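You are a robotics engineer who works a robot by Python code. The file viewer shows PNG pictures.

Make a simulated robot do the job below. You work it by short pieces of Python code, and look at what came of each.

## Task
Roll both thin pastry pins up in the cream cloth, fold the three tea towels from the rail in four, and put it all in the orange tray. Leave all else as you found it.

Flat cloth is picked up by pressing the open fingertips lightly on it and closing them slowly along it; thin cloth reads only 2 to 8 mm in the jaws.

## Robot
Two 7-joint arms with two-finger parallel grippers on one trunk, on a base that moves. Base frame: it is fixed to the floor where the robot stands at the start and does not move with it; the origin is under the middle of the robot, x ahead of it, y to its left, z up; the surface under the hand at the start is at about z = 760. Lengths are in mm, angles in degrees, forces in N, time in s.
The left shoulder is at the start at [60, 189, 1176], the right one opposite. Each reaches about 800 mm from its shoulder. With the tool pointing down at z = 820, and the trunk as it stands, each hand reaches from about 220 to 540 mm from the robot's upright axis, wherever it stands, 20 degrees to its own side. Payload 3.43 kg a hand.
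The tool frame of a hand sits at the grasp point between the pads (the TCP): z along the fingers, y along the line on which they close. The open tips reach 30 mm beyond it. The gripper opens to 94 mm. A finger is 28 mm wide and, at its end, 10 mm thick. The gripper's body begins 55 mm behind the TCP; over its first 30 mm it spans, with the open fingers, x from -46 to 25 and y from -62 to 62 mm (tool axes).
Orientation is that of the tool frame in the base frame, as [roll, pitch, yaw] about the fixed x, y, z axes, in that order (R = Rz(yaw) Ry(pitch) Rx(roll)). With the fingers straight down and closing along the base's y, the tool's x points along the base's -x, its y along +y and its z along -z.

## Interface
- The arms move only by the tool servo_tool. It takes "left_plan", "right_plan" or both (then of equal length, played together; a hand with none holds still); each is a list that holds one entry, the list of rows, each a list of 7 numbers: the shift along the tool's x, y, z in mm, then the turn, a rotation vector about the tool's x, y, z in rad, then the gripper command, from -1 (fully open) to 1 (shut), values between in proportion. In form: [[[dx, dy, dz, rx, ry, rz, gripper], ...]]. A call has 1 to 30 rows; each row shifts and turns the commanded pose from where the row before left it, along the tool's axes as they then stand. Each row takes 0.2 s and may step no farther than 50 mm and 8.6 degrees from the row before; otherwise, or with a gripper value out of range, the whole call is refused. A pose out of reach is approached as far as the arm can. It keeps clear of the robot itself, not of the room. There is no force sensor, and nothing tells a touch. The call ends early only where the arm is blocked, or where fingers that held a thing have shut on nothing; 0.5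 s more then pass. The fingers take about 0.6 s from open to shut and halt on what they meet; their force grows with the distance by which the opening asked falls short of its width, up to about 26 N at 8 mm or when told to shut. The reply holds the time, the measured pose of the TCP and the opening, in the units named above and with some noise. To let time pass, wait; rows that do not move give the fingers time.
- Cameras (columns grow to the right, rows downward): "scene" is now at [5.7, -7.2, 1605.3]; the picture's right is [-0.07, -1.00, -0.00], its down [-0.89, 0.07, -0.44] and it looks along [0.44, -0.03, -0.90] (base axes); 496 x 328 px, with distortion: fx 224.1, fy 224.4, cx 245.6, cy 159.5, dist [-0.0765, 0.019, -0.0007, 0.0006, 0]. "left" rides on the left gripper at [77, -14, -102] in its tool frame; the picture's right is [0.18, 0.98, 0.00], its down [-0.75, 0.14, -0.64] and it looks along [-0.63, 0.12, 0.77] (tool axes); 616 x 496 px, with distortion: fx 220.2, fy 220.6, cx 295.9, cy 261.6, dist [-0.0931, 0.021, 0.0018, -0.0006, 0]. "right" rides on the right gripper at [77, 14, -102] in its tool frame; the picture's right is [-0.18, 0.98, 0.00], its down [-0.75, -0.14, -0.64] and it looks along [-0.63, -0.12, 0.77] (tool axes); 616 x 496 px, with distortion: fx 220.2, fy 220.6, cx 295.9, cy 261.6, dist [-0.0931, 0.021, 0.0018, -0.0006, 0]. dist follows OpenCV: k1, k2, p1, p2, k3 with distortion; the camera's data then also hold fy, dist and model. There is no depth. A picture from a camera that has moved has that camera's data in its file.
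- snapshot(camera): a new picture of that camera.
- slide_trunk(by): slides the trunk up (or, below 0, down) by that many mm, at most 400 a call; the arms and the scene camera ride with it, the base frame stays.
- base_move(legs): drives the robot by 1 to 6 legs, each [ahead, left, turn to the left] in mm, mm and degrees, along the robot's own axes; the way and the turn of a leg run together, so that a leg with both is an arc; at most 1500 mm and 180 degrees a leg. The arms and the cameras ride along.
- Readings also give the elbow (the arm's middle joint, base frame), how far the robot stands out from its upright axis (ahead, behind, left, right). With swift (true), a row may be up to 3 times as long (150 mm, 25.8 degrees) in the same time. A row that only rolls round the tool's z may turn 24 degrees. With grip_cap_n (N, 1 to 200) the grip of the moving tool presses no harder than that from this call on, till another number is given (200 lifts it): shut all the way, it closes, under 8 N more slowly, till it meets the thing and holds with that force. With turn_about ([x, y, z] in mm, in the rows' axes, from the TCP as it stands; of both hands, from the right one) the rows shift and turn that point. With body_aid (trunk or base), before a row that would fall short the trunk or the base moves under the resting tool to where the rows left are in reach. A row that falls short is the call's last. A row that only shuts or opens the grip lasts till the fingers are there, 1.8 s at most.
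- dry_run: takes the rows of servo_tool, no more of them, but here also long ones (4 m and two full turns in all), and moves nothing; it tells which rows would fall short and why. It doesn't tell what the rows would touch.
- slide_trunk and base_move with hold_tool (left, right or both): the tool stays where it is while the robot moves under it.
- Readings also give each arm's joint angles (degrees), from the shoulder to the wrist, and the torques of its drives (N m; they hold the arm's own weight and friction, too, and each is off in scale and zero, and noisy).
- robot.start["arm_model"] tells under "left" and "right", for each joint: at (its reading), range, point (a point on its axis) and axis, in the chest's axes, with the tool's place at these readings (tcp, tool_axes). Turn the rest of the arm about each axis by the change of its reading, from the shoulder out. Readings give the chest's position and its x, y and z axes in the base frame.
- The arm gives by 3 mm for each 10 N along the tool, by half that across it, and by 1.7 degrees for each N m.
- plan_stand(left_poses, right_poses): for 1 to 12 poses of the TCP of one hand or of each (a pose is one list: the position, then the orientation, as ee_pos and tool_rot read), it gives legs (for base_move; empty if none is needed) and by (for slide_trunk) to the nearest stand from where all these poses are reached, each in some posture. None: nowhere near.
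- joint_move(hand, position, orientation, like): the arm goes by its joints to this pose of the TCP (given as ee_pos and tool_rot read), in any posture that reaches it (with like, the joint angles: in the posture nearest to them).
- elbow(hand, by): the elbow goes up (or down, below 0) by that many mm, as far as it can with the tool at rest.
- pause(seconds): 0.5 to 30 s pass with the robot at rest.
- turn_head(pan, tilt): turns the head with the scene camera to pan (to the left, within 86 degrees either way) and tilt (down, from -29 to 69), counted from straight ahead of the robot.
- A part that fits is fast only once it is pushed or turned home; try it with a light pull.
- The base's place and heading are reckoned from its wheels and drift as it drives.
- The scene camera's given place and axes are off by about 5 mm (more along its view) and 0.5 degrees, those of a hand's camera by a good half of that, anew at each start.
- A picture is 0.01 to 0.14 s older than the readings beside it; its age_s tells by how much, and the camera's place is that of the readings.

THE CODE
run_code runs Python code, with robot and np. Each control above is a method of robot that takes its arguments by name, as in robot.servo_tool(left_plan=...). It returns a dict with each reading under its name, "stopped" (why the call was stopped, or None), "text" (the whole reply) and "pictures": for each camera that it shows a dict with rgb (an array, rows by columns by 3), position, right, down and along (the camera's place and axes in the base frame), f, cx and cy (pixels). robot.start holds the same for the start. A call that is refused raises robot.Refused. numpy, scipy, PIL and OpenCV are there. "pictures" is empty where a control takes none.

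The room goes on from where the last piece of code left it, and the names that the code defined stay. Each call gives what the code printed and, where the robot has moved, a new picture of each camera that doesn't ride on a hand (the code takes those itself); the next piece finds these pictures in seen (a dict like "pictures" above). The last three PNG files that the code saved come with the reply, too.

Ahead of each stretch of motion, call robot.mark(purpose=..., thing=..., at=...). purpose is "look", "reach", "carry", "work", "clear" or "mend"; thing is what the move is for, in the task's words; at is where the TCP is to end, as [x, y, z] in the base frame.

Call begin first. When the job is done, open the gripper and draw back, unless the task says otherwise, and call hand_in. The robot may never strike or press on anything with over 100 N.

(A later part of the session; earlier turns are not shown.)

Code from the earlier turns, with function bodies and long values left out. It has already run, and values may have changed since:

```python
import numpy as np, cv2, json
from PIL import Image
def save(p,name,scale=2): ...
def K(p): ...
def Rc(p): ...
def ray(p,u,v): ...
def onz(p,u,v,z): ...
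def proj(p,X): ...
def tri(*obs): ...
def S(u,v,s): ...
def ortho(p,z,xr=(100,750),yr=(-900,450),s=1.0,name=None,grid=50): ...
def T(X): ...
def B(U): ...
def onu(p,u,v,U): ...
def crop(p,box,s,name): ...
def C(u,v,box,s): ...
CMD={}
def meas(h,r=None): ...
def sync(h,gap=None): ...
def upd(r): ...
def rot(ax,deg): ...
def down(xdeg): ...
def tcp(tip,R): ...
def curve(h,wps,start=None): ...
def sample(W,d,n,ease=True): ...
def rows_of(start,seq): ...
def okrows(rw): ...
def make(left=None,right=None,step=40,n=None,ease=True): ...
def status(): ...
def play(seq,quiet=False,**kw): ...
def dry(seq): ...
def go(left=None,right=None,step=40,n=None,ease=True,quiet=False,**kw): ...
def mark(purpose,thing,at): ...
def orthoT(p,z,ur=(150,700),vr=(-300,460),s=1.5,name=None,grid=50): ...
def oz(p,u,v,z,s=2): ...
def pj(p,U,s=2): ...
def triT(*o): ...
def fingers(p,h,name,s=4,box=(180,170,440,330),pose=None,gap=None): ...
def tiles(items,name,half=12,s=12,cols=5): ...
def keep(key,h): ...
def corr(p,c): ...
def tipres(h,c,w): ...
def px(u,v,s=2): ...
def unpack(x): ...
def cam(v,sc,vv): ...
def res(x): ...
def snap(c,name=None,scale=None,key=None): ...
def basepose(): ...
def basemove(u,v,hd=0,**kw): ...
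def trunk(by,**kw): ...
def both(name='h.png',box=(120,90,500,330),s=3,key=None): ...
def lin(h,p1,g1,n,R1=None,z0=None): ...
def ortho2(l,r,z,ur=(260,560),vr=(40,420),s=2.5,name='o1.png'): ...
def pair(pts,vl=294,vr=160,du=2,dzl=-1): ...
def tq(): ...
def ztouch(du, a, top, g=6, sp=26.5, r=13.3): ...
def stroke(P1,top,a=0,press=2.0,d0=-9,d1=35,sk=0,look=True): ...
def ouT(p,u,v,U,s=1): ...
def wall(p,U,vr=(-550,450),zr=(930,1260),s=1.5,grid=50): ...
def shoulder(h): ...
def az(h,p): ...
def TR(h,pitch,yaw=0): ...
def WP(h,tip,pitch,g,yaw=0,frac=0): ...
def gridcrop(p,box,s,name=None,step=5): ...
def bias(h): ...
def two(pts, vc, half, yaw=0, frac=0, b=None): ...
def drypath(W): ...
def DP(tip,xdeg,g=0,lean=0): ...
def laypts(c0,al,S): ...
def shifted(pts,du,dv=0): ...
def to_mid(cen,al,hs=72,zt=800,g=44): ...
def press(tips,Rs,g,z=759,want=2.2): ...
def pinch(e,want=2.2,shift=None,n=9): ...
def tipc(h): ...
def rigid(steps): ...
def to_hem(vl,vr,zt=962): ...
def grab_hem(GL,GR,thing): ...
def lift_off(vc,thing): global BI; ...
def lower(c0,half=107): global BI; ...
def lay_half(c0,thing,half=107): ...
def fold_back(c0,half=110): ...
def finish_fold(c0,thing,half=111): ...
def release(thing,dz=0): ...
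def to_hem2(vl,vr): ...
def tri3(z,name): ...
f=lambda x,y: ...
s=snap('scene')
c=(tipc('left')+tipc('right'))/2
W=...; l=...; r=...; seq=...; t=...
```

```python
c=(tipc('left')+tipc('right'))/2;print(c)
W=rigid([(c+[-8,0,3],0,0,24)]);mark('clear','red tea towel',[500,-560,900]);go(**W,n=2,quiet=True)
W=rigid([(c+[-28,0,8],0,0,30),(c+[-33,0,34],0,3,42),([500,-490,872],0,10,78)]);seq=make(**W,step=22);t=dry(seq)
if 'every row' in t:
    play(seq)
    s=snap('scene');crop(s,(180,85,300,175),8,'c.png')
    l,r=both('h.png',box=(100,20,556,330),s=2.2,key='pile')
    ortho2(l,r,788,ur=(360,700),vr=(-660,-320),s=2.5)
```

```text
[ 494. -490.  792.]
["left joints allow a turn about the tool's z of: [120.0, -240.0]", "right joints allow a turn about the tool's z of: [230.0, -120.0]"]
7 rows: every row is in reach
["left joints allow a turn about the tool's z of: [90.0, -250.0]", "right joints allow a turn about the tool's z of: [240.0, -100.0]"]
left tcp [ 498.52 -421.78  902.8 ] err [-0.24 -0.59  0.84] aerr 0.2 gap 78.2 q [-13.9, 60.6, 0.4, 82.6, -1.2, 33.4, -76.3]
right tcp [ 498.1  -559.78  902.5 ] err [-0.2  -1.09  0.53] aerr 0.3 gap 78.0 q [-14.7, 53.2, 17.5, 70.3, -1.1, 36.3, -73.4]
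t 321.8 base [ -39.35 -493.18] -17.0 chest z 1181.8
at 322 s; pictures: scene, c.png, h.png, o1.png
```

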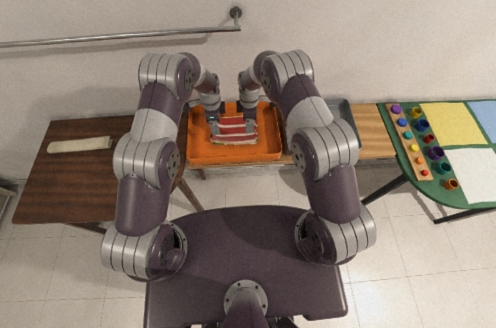

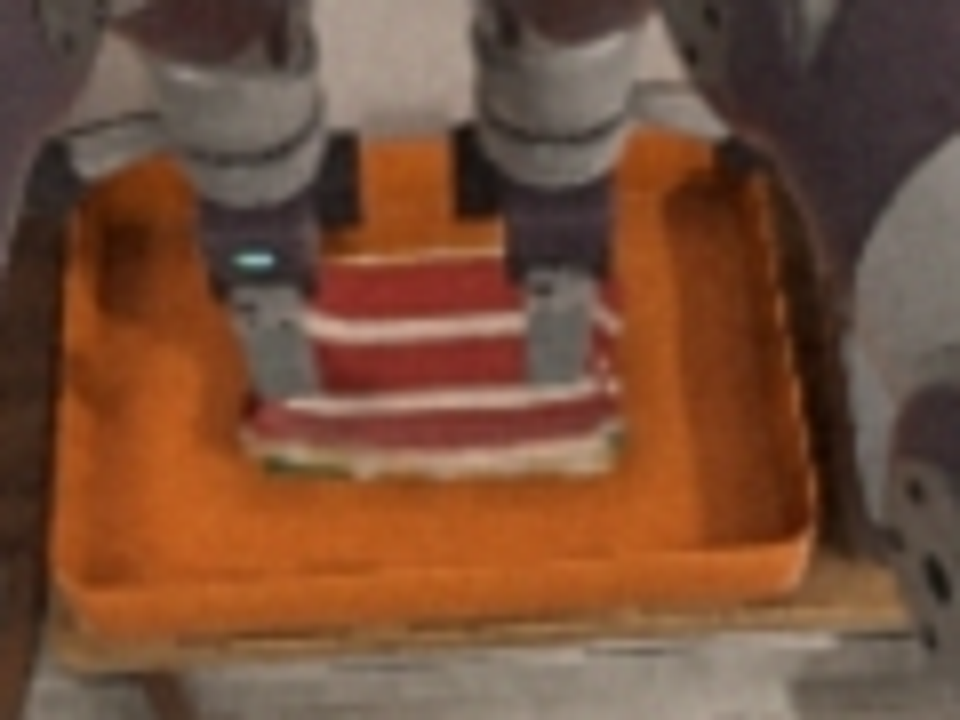

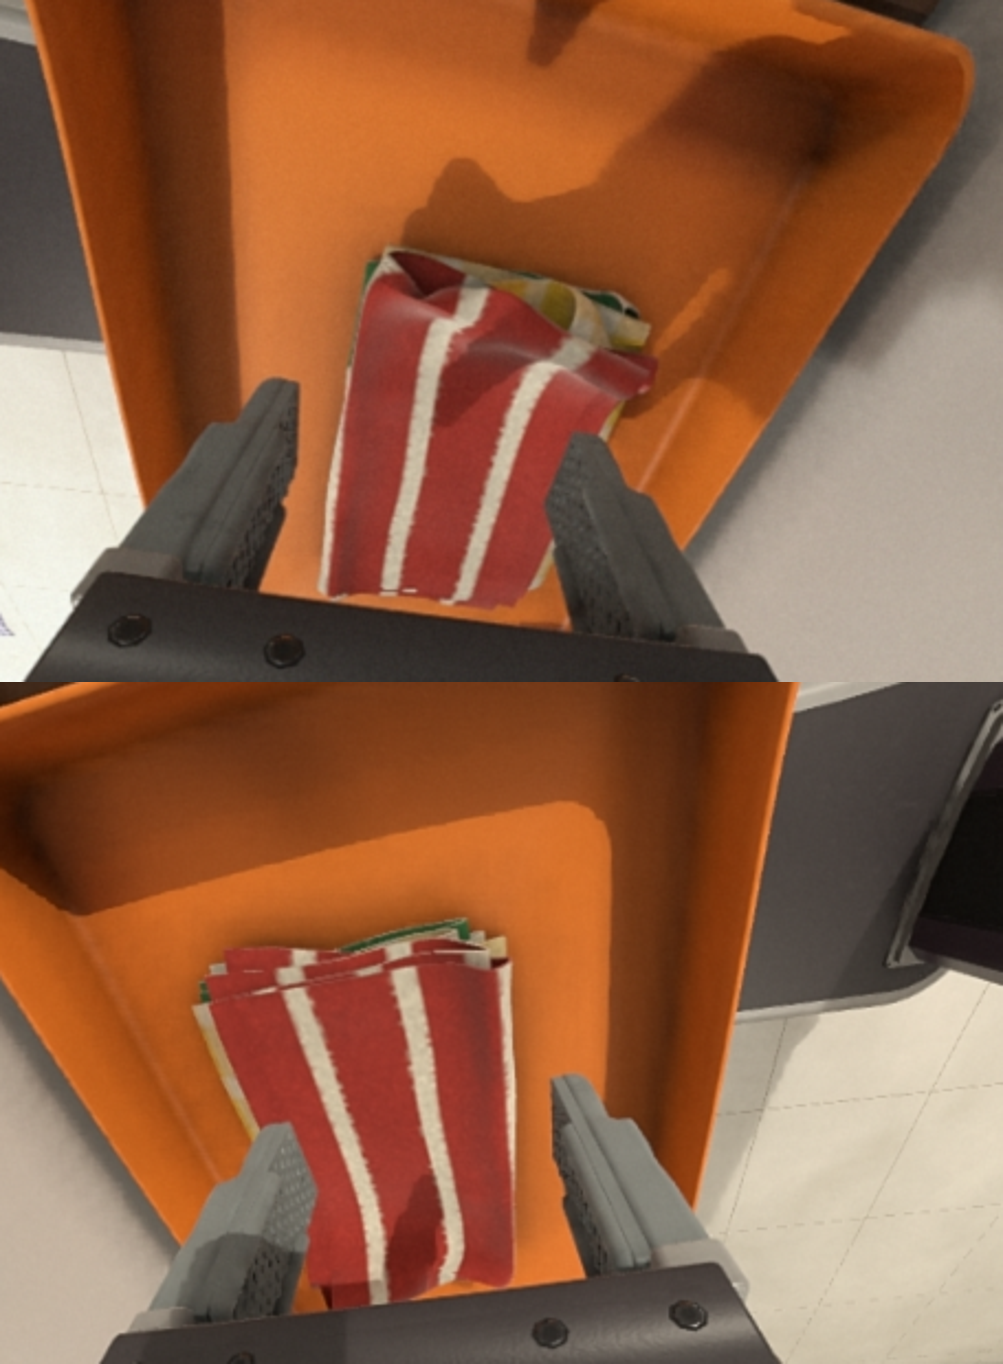

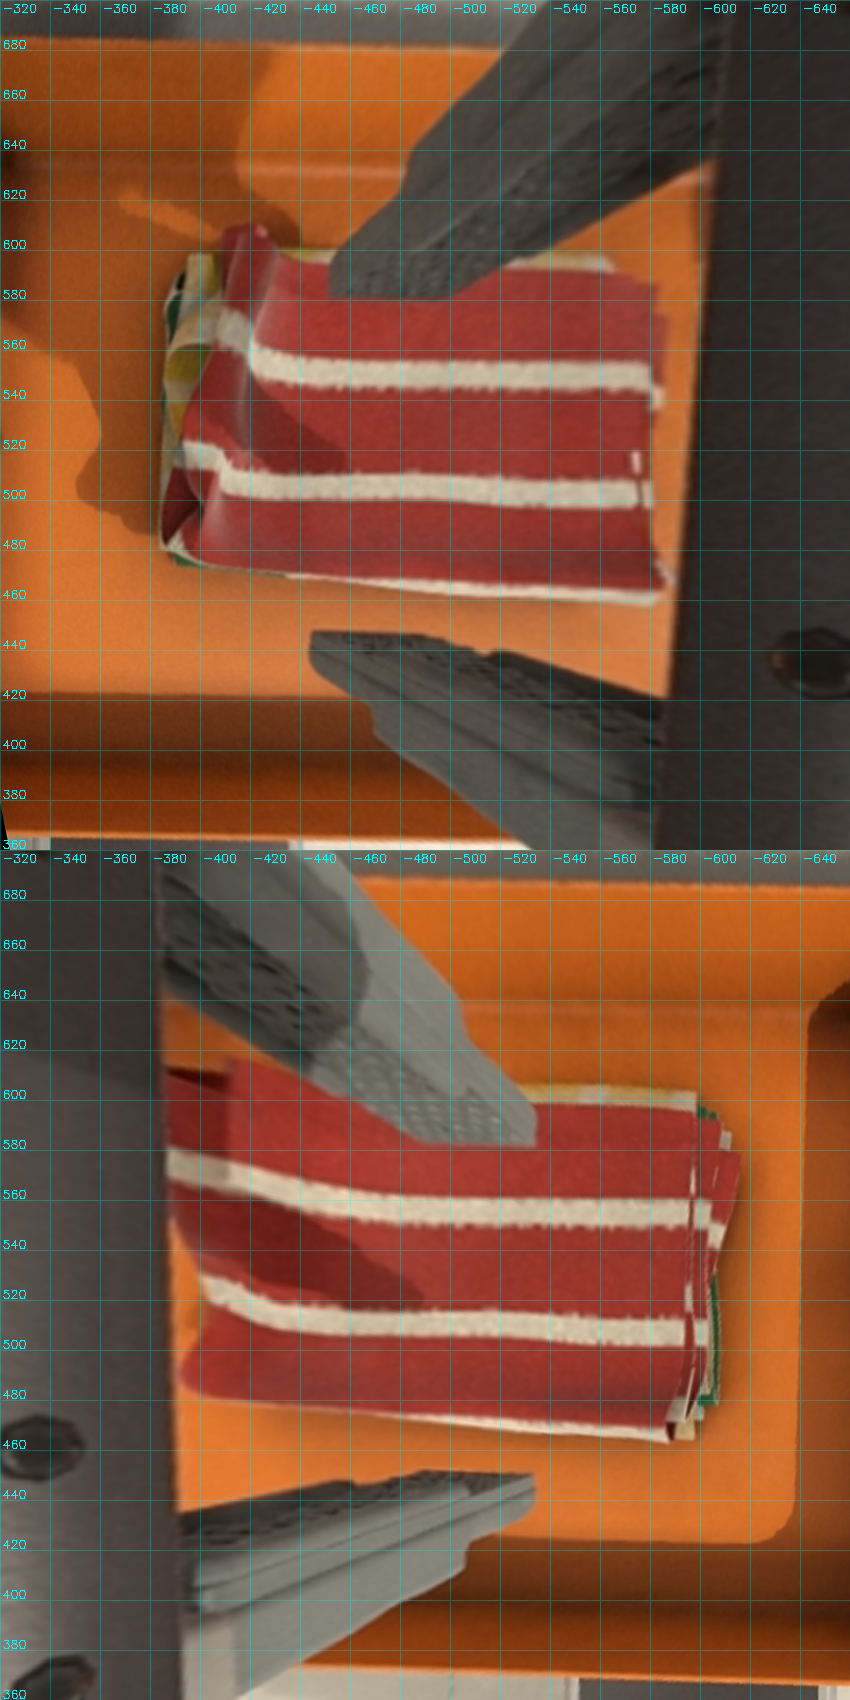

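```python
f=lambda x,y:(x/2.2+100,y/2.2+20)
print('stripe1 left end',triT((l,*f(475,290),1),(r,*f(449,1283-682),1)))
print('stripe1 right end',triT((l,*f(391,592),1),(r,*f(402,970-682),1)))
print('stripe2 right end',triT((l,*f(463,600),1),(r,*f(293,990-682),1)))
print('far-left',triT((l,*f(650,388),1),(r,*f(313,1283-682),1)))
print('near-left',triT((l,*f(383,275),1),(r,*f(508,1285-682),1)))
# finger outline in tool frame (plane x=+14)
p,R=meas('left');cam=T(l['position'])
def infinger(x,y,xp=14):
    X=oz(l,*f(x,y),700,1);d=X-cam;dl=R.T@d;cl=R.T@(cam-p);t=(xp-cl[0])/dl[0];return (cl+t*dl).round(1)
for pt in[(262,384),(297,383),(240,425),(208,424),(120,548),(185,580)]: print(pt,infinger(*pt),infinger(*pt,10))
# reach for the roll
for ru,rv,tl in[(565,45,-3),(572,45,-3),(594,0,-6),(565,45,0)]:
    b=np.array(basepose()[0]);W={}
    for h,dv,R0 in(('left',69,down(88.5)),('right',-69,down(-91.5))):
        Rr=rot('v',tl)@R0;W[h]=[(tcp([b[0]+ru,b[1]+rv+dv,761],Rr),Rr,78)]
    print(ru,rv,tl,end=' ');dry(make(**W))
```

```text
stripe1 left end (array([ 521.77, -395.7 ,  783.9 ]), [2.3, 2.3])
stripe1 right end (array([ 507.17, -590.05,  777.1 ]), [1.6, 1.6])
stripe2 right end (array([ 556.96, -592.31,  777.9 ]), [1.8, 1.8])
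far-left (array([ 608.26, -421.5 ,  794.7 ]), [1.1, 1.1])
near-left (array([ 483.03, -394.14,  790.1 ]), [2.0, 2.0])
(262, 384) [ 14.  -47.2  25. ] [ 10.  -49.6  33.3]
(297, 383) [ 14.  -38.9  28.9] [ 10.  -40.7  37.5]
(240, 425) [ 14.  -46.1   2.4] [ 10.  -48.4   9.2]
(208, 424) [ 14.  -52.8   0.8] [ 10.  -55.5   7.5]
(120, 548) [ 14.  -52.3 -40.5] [ 10.  -55.  -36.7]
(185, 580) [ 14.  -40.1 -45.2] [ 10.  -42.  -41.7]
565 45 -3 5 rows: every row is in reach
572 45 -3 5 rows: every row is in reach
594 0 -6 5 rows: every row is in reach
565 45 0 5 rows: every row is in reach
at 322 s; pictures: scene
```

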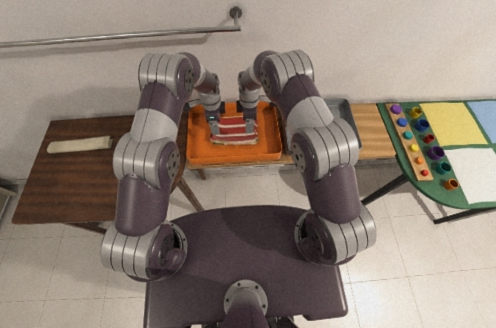

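```python
mark('reach','roll of pastry pins in the cream cloth',[490,120,902])
basemove(-54,186)
s=snap('scene','s.png')
l,r=both('h.png',box=(60,0,560,360),s=2,key='roll0')
ortho2(l,r,772,ur=(440,600),vr=(40,410),s=2.7)
```

```text
leg [-17.6 679.1   0.5] None
left tcp [488.69 251.87 902.9 ] err [0. 0. 0.] aerr 0.0 gap 78.2 q [-13.9, 60.6, 0.5, 82.7, -1.2, 33.2, -76.3]
right tcp [486.82 114.17 902.2 ] err [0. 0. 0.] aerr 0.0 gap 78.0 q [-14.7, 53.2, 17.5, 70.3, -1.1, 36.2, -73.3]
t 325.7 base [-53.76 188.18] -17.9 chest z 1182.1
at 326 s; pictures: scene, s.png, h.png, o1.png
```

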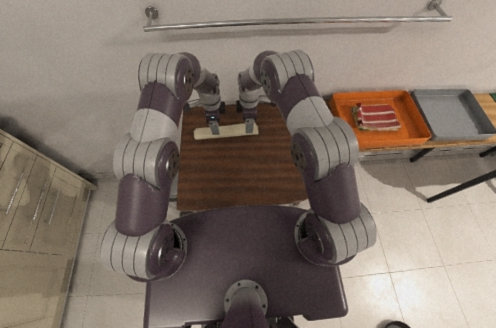

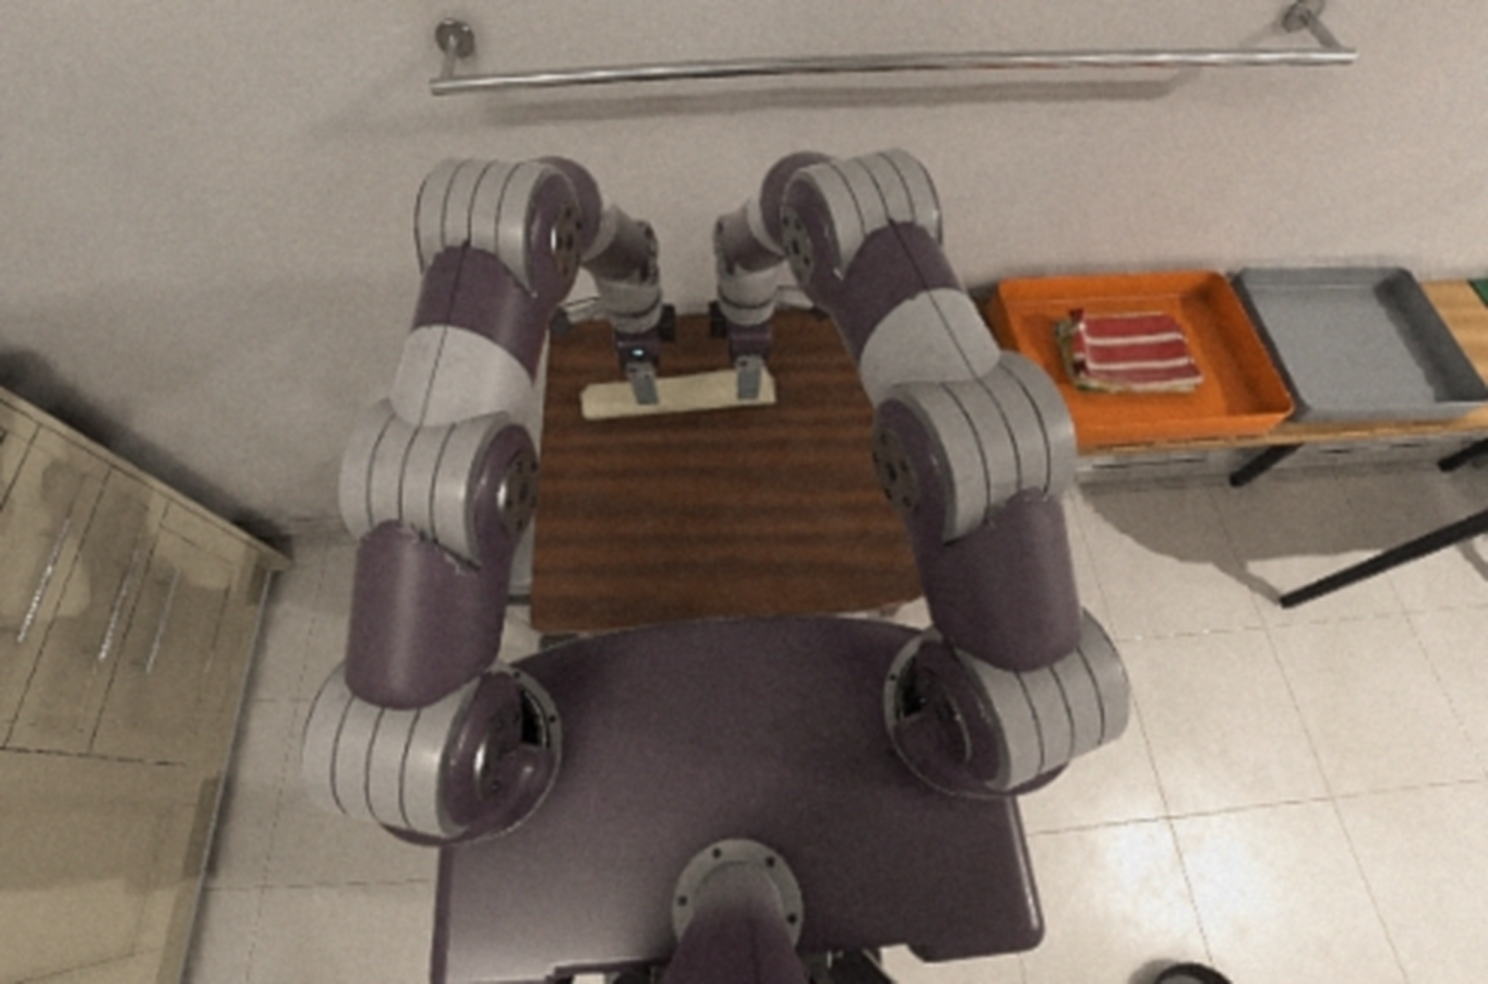

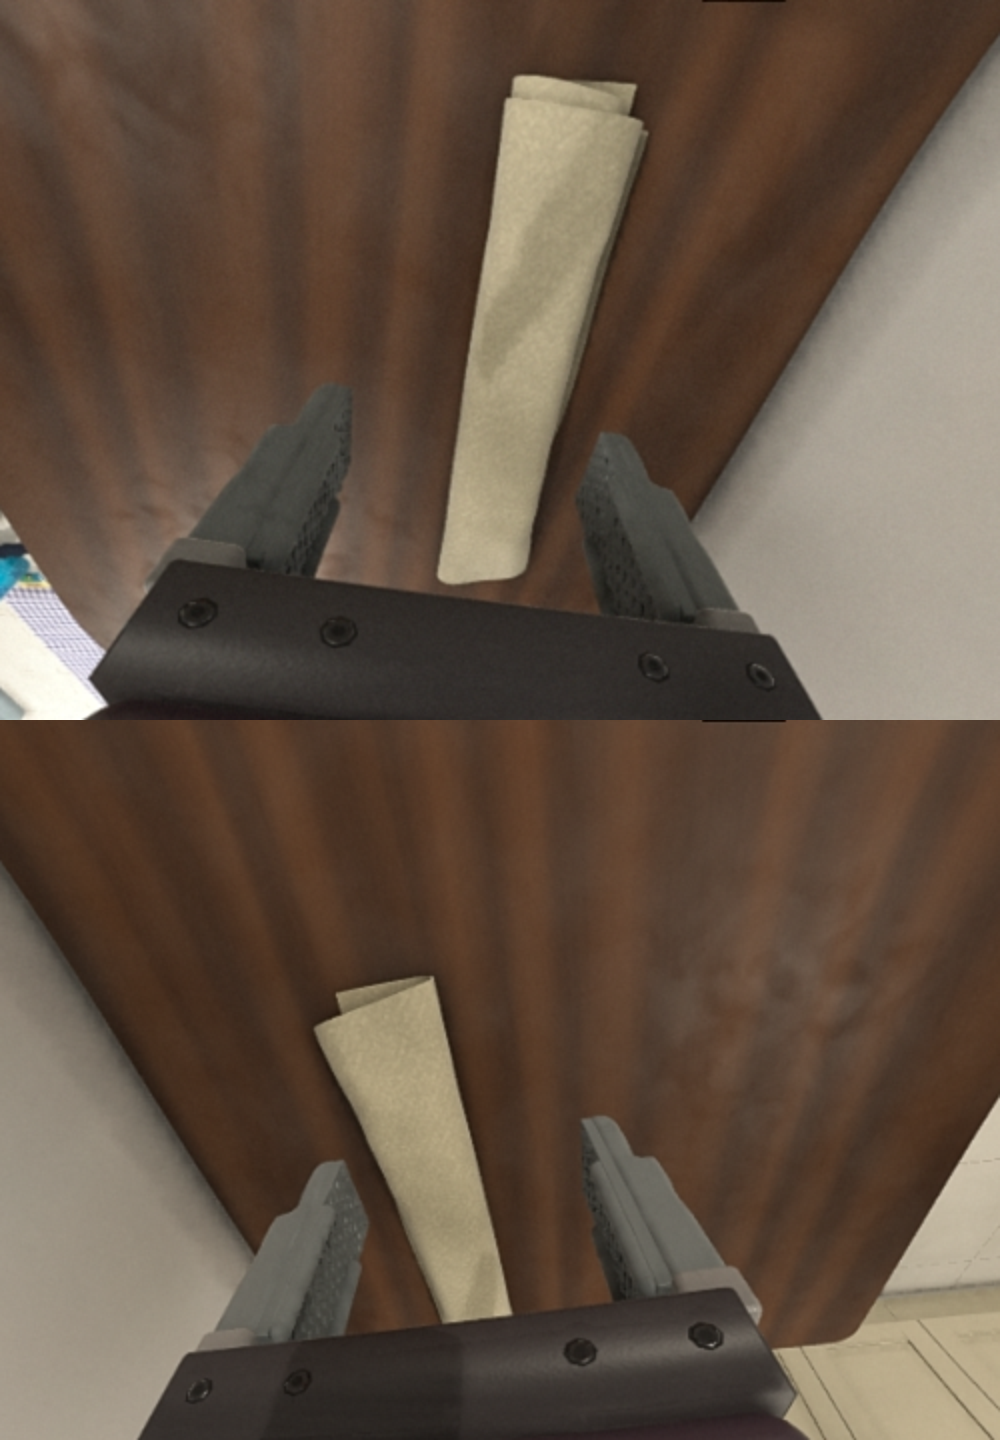

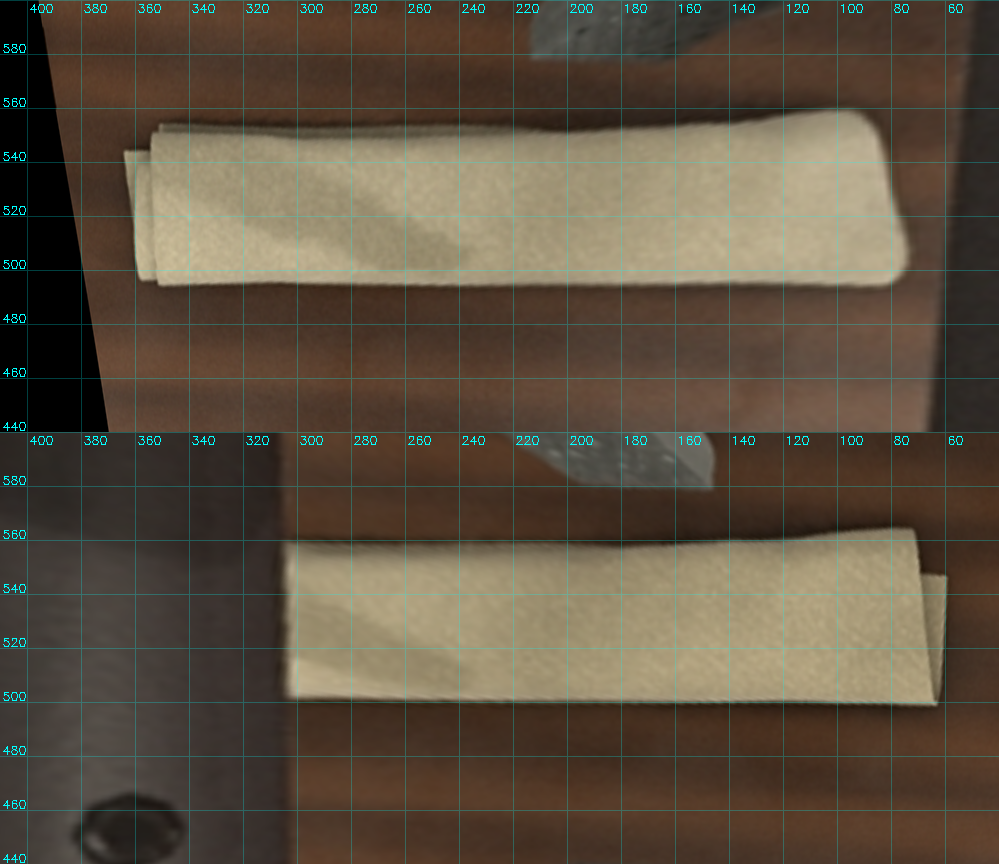

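```python
RLt=rot('v',-2.5)@down(90);RRt=rot('v',-2.5)@down(-90)
tips={'left':(523,281),'right':(529.5,143)};Rs={'left':RLt,'right':RRt}
seq=make(**{h:[(tcp([tips[h][0]-3,tips[h][1]-2,822],Rs[h]),Rs[h],78),(tcp([*tips[h],790],Rs[h]),Rs[h],78),(tcp([*tips[h],761.5],Rs[h]),Rs[h],76)] for h in tips},step=20);t=dry(seq)
if 'every row' in t:
    mark('reach','roll of pastry pins in the cream cloth',[528,143,791])
    play(seq)
    l,r=both('h.png',box=(100,40,520,330),s=2.4)
```

```text
8 rows: every row is in reach
["left joints allow a turn about the tool's z of: [90.0, -250.0]", "right joints allow a turn about the tool's z of: [240.0, -100.0]"]
left tcp [521.48 282.02 790.7 ] err [-0.22  1.02 -0.77] aerr 0.1 gap 75.2 q [-9.7, 81.9, -0.4, 61.7, -0.8, 33.9, -78.6]
right tcp [527.87 143.53 790.8 ] err [-0.32  0.53 -0.67] aerr 0.3 gap 75.0 q [-16.7, 83.4, 8.2, 42.6, -1.3, 43.3, -73.7]
t 327.8 base [-53.76 188.18] -17.9 chest z 1181.9
at 328 s; pictures: scene, h.png
```

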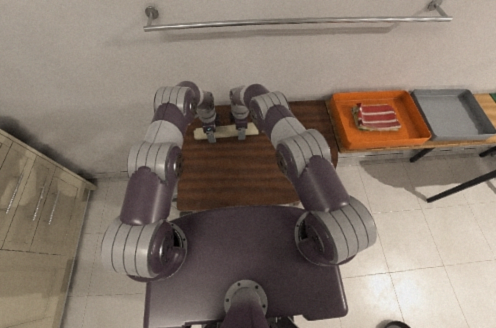

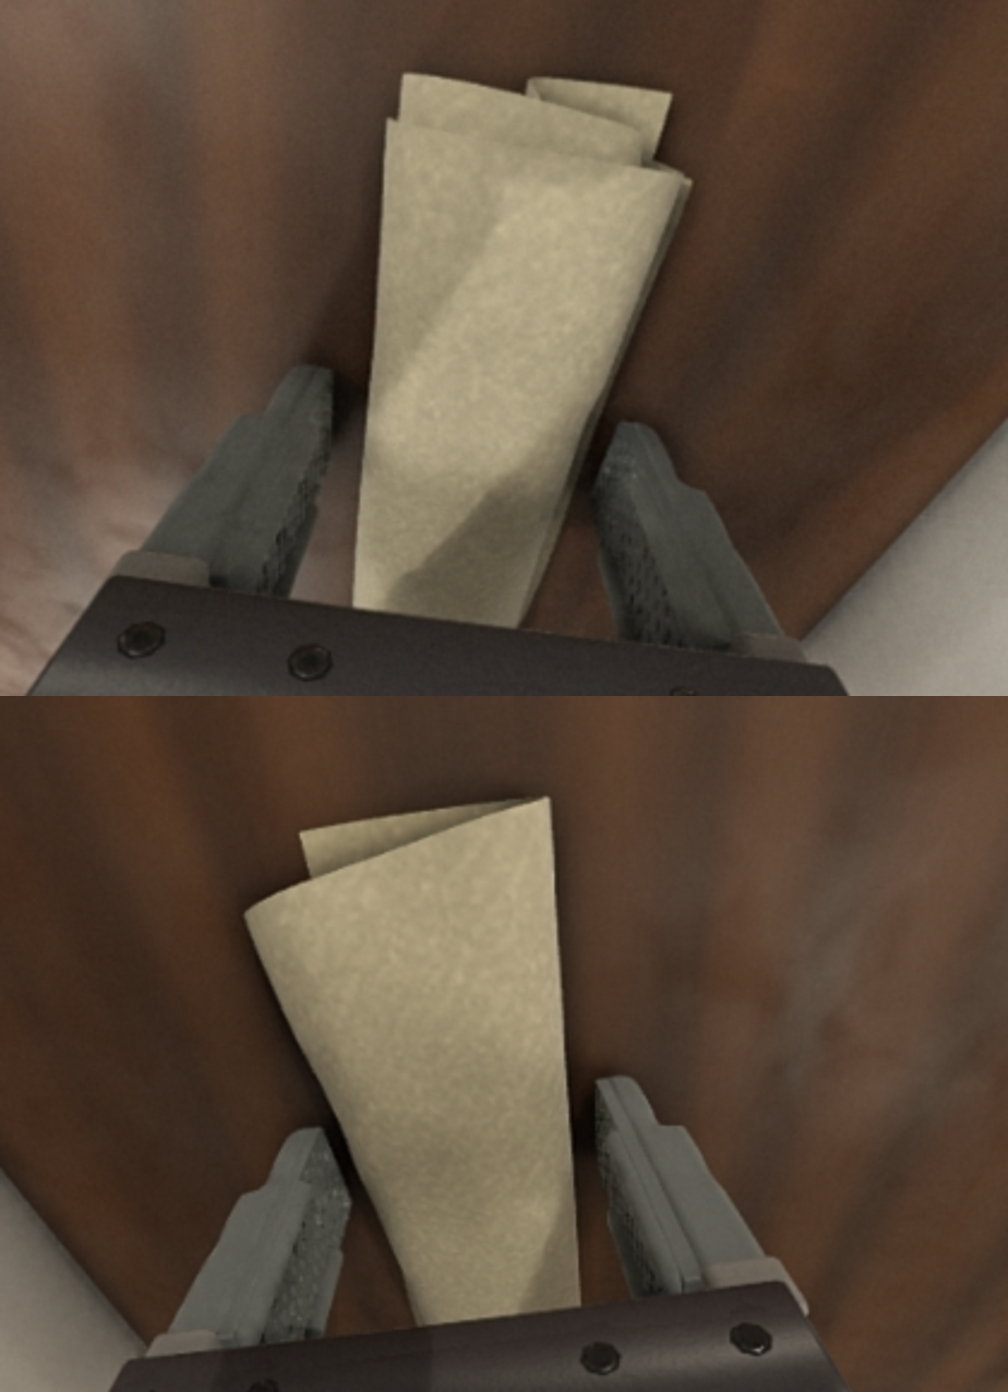

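```python
seq={h:[(CMD[h][0].copy(),CMD[h][1],g) for g in (66,58,50,42,30,0)] for h in('left','right')}
play(seq,grip_cap_n=8)
l,r=both('h.png',box=(100,40,520,330),s=2.4)
```

```text
["left joints allow a turn about the tool's z of: [90.0, -250.0]", "right joints allow a turn about the tool's z of: [240.0, -100.0]"]
left tcp [521.72 281.89 790.8 ] err [ 0.03  0.89 -0.67] aerr 0.4 gap 49.4 q [-9.6, 81.8, -0.3, 61.8, -0.5, 33.9, -78.6]
right tcp [527.92 144.07 791.2 ] err [-0.27  1.07 -0.27] aerr 0.2 gap 49.4 q [-16.7, 83.4, 8.2, 42.6, -1.0, 43.4, -73.9]
t 330.9 base [-53.76 188.18] -17.9 chest z 1181.9
at 331 s; pictures: scene, h.png
```

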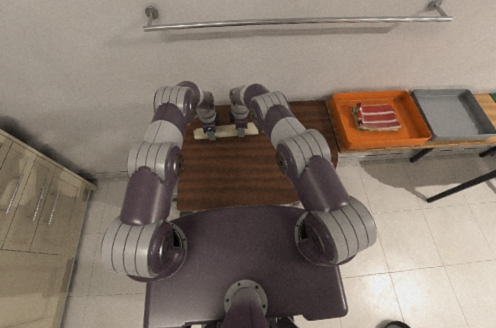

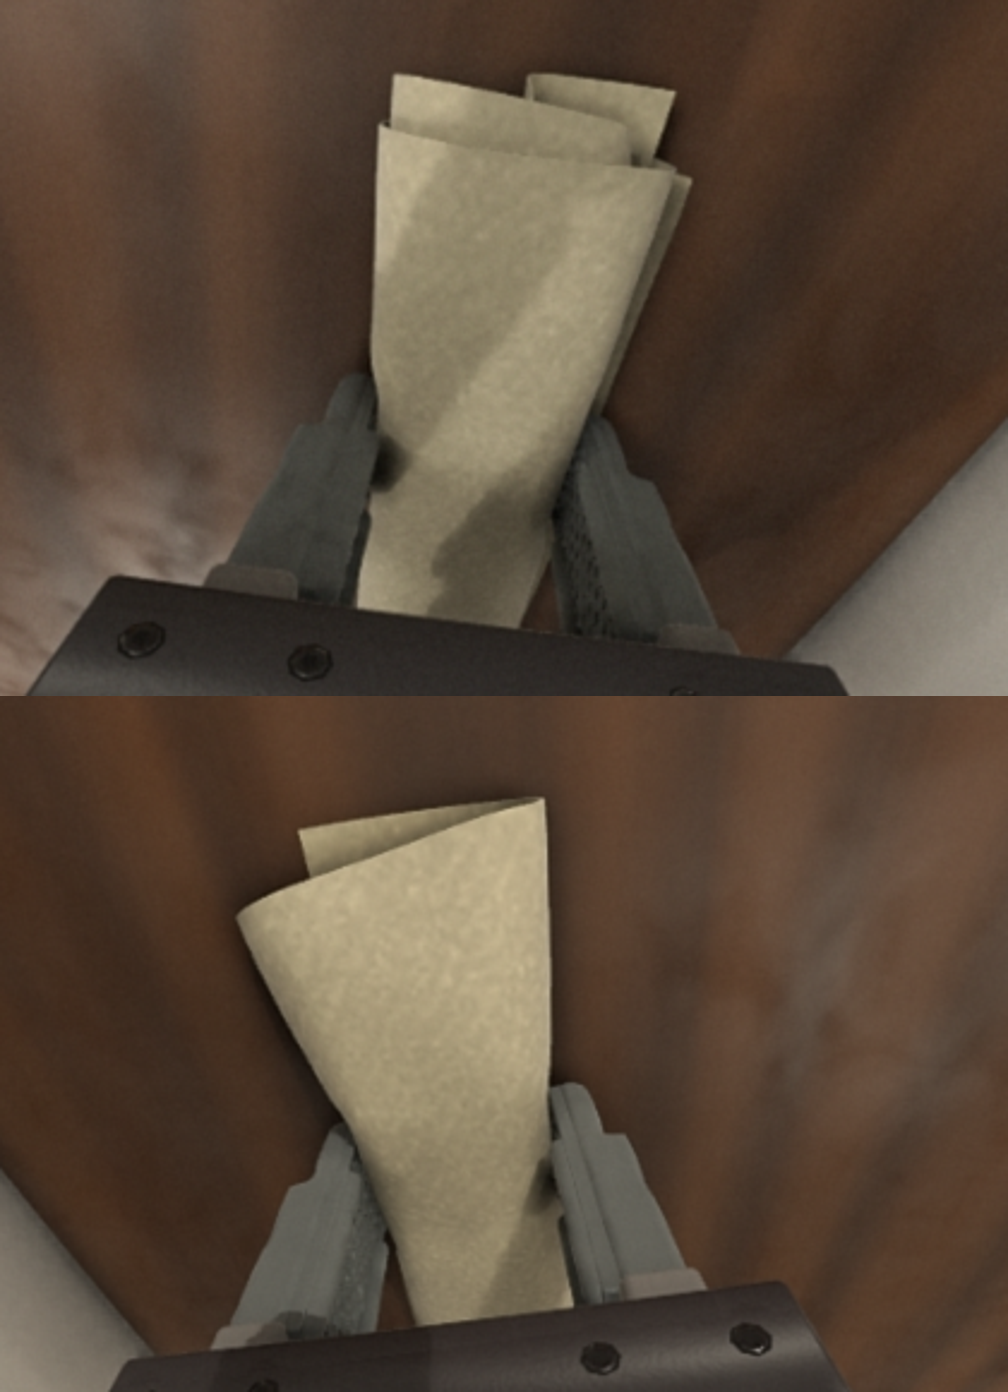

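```python
c=(tipc('left')+tipc('right'))/2;print(c)
W=rigid([(c+[-1,0,22],0,0,0),(c+[-12,-3,70],0,0,0),([475,200,895],0,0,0)])
seq=make(**W,step=18);t=dry(seq)
if 'every row' in t:
    mark('carry','roll of pastry pins in the cream cloth',W['right'][-1][0]);play(seq)
    s=snap('scene');crop(s,(170,85,290,175),8,'c.png')
    l,r=both('h.png',box=(100,40,520,330),s=2.4)
```

```text
[526.25 212.   761.5 ]
10 rows: every row is in reach
["left joints allow a turn about the tool's z of: [90.0, -240.0]", "right joints allow a turn about the tool's z of: [240.0, -90.0]"]
left tcp [470.22 269.86 924.6 ] err [-0.22  0.86 -0.37] aerr 0.4 gap 49.4 q [-12.3, 53.1, 4.2, 88.4, -0.8, 31.6, -75.6]
right tcp [476.55 132.3  924.5 ] err [-0.39  1.3  -0.47] aerr 0.3 gap 49.4 q [-17.0, 49.0, 18.4, 72.3, -0.9, 37.7, -73.7]
t 333.4 base [-53.76 188.18] -17.9 chest z 1181.9
at 334 s; pictures: scene, c.png, h.png
```

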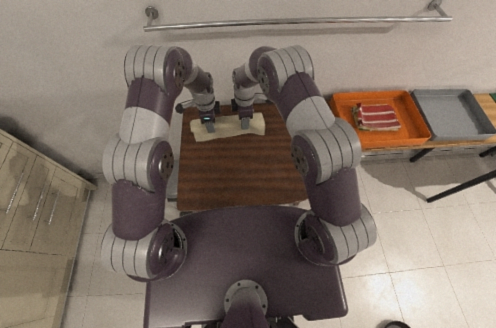

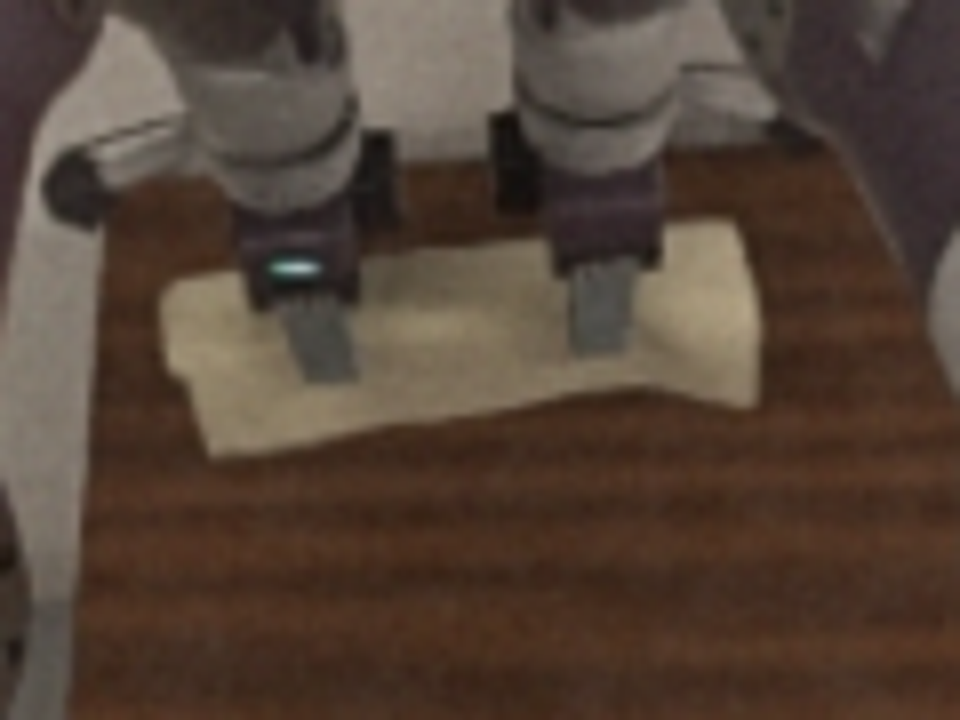

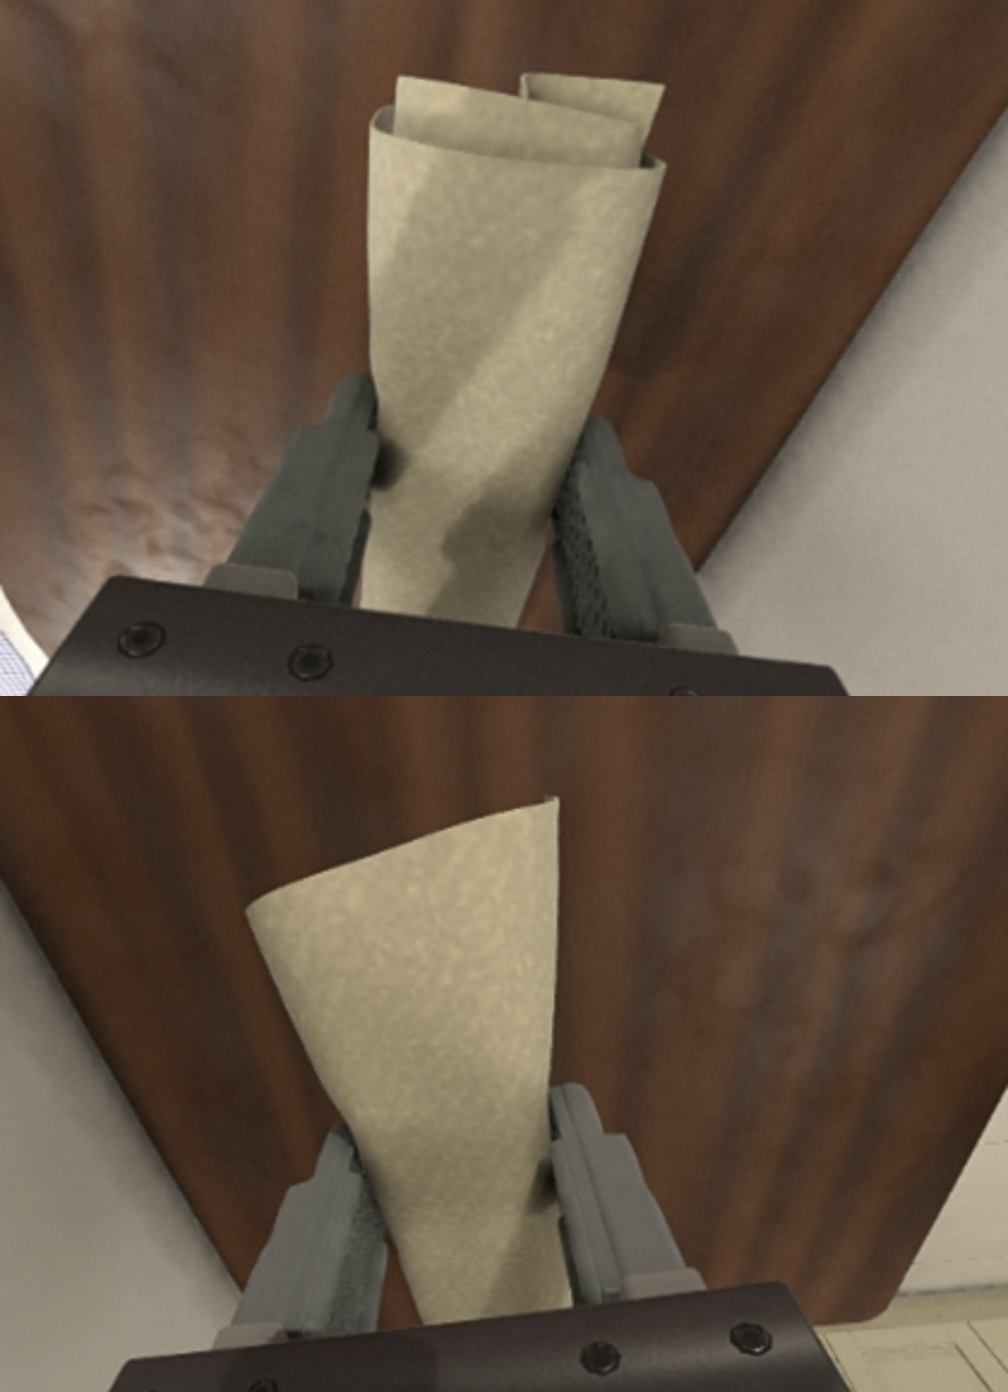

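```python
mark('carry','roll of pastry pins in the cream cloth',[470,-535,925])
basemove(-60,-474,-1)
s=snap('scene');crop(s,(180,85,300,175),8,'c.png')
l,r=both('h.png',box=(60,0,560,360),s=2,key='rt')
ims=[orthoT(p,z,(350,520),(-720,-260),2.2,grid=20) for z in (810,775) for p in (l,r)]
Image.fromarray(np.vstack(ims)).save('o1.png')
```

```text
leg [   7.6 -662.2    0.4] None
left tcp [ 471.86 -390.57  925.2 ] err [0. 0. 0.] aerr 0.0 gap 49.4 q [-12.4, 53.0, 4.1, 88.4, -0.8, 31.6, -75.6]
right tcp [ 480.76 -528.    924.6 ] err [0. 0. 0.] aerr 0.0 gap 49.4 q [-16.9, 49.1, 18.3, 72.2, -0.9, 37.9, -73.8]
t 355.6 base [ -53.94 -480.19] -16.6 chest z 1182.1
at 356 s; pictures: scene, c.png, h.png, o1.png
```

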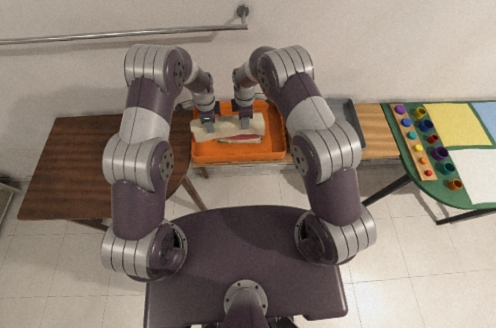

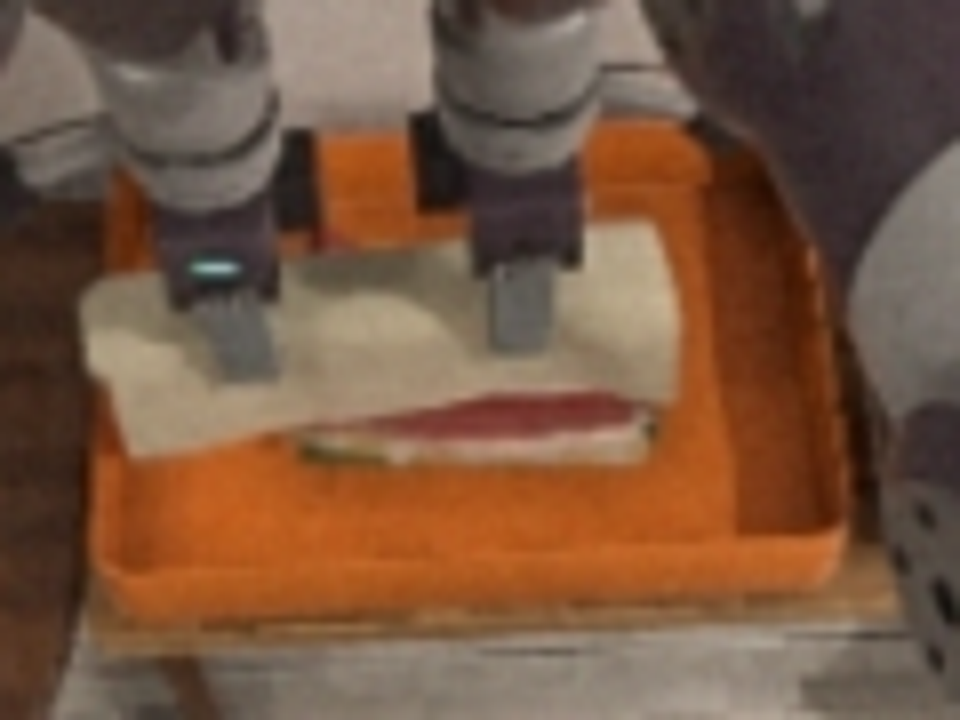

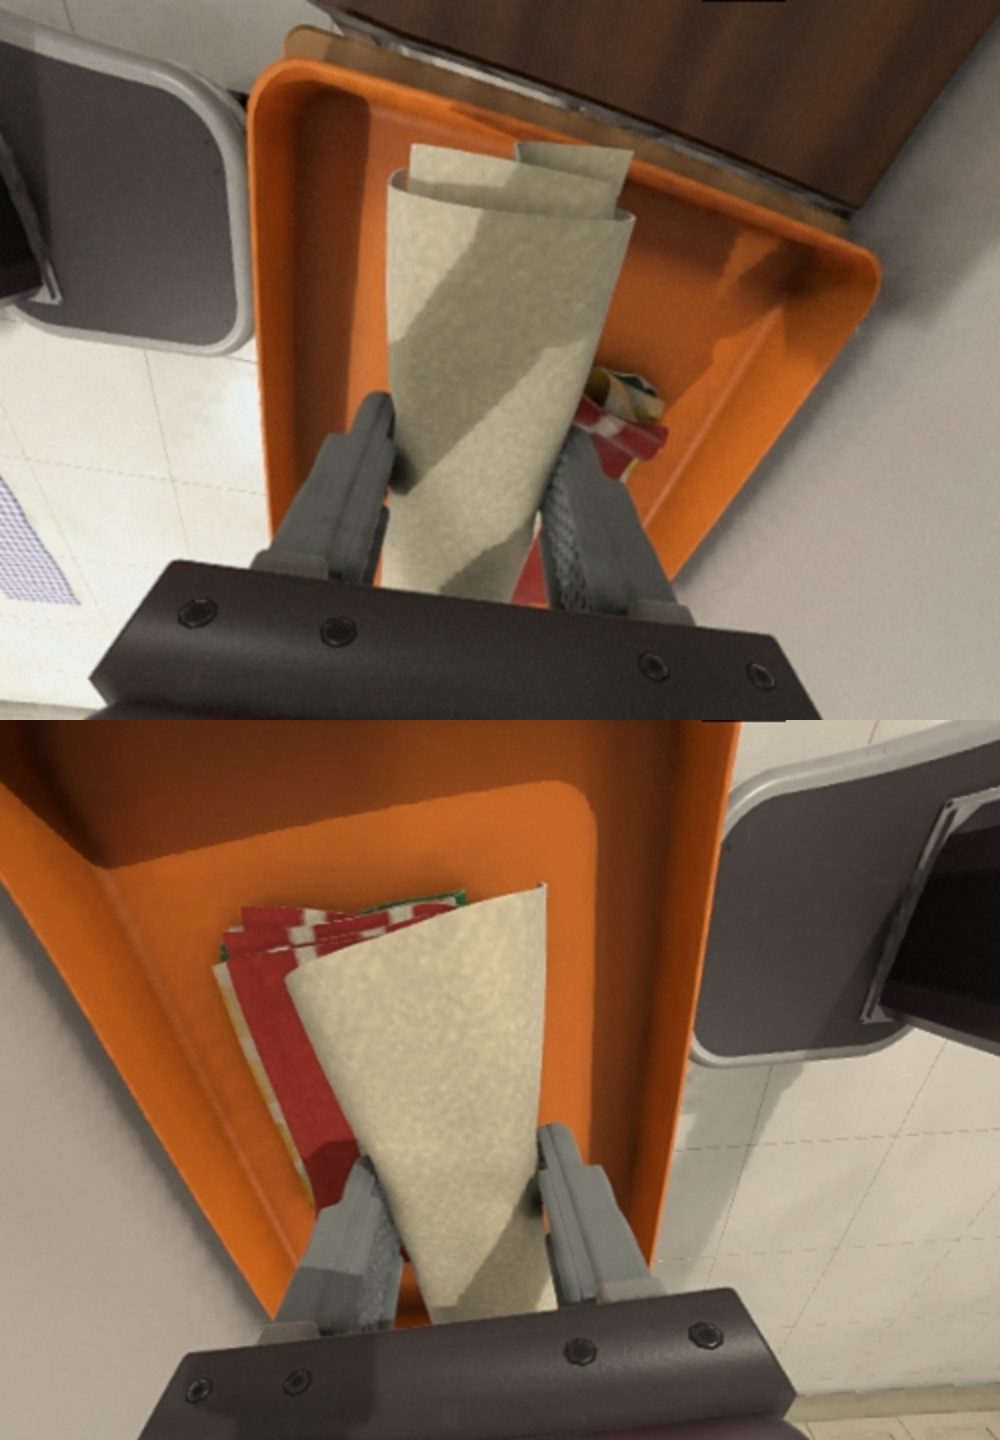

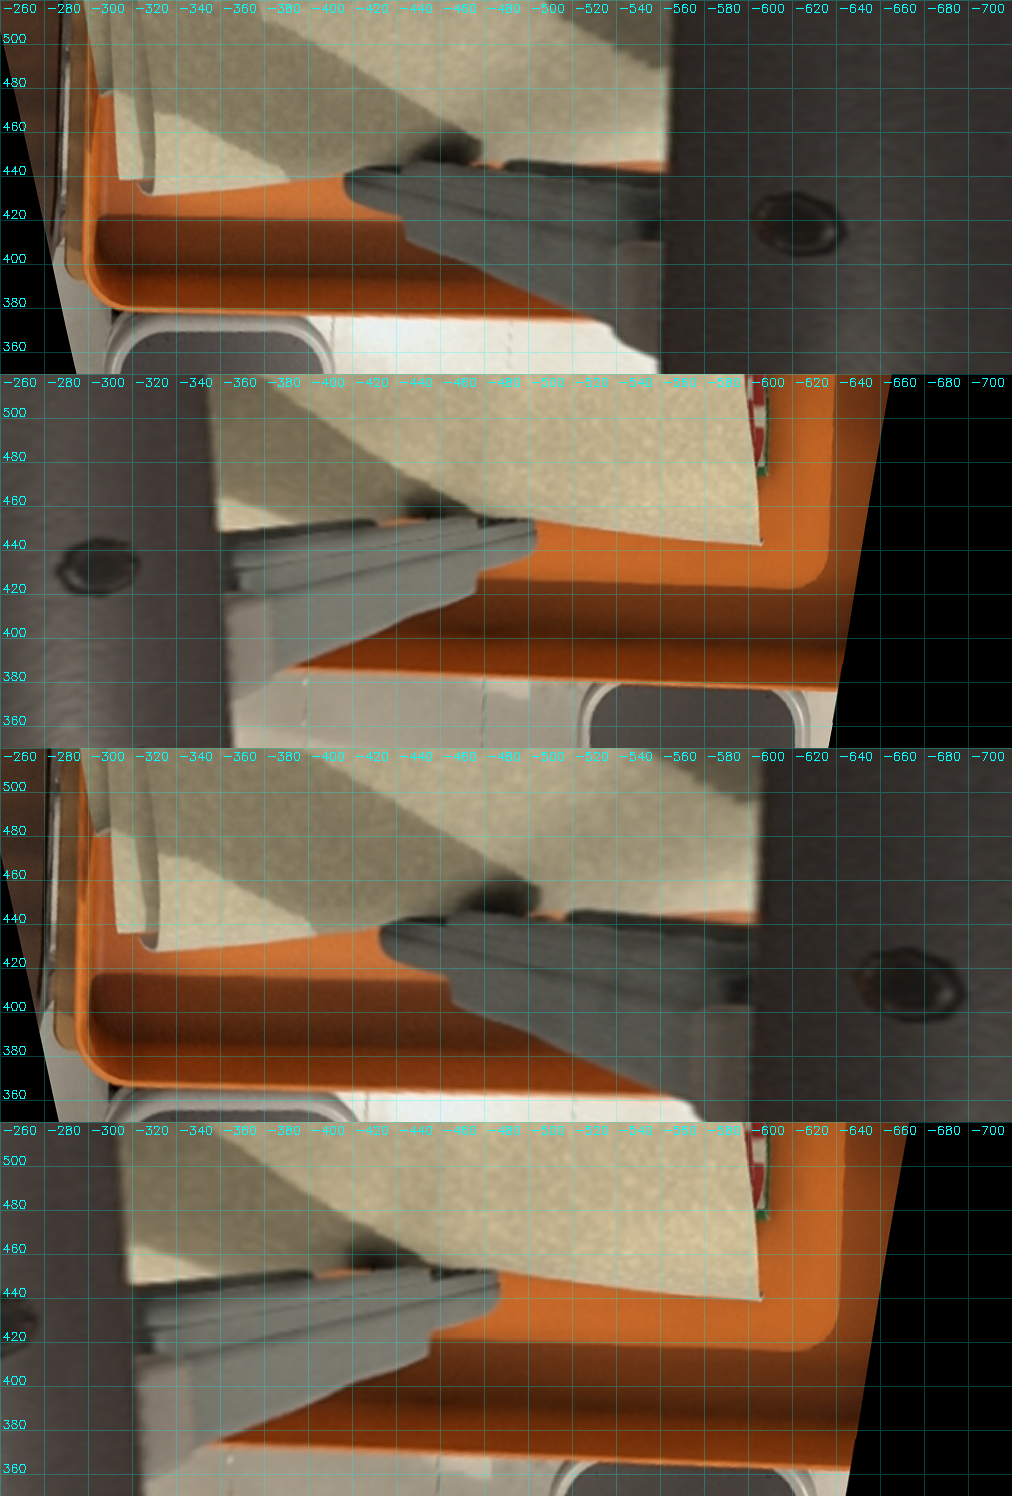

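```python
c=(tipc('left')+tipc('right'))/2;print(c)
W=rigid([([459,-470,856],-2,1,0),([451,-475,824],-2.9,2,0),([435,-475,801],-2.9,2.5,0),([428.5,-475,782],-2.9,2.5,0),([427.5,-475,767],-2.9,2.5,0)])
print(W['left'][-1][0],W['right'][-1][0])
seq=make(**W,step=13);t=dry(seq)
if 'every row' in t:
    mark('carry','roll of pastry pins in the cream cloth',W['right'][-1][0]);play(seq)
    s=snap('scene');crop(s,(180,95,300,185),8,'c.png')
    l,r=both('h.png',box=(100,40,520,330),s=2.4)
```

```text
[ 477.62 -459.31  894.93]
[ 426.53 -406.04  797.  ] [ 428.47 -543.75  797.  ]
12 rows: every row is in reach
["left joints allow a turn about the tool's z of: [90.0, -250.0]", "right joints allow a turn about the tool's z of: [240.0, -100.0]"]
left tcp [ 426.74 -406.54  796.7 ] err [ 0.2 -0.5 -0.3] aerr 0.2 gap 49.3 q [-15.3, 66.5, 10.7, 83.6, 1.7, 18.8, -77.6]
right tcp [ 427.96 -543.75  796.6 ] err [-0.51 -0.   -0.4 ] aerr 0.2 gap 49.4 q [-16.6, 59.9, 25.8, 71.4, 0.4, 22.8, -72.5]
t 358.4 base [ -53.97 -480.1 ] -16.6 chest z 1182.2
at 359 s; pictures: scene, c.png, h.png
```

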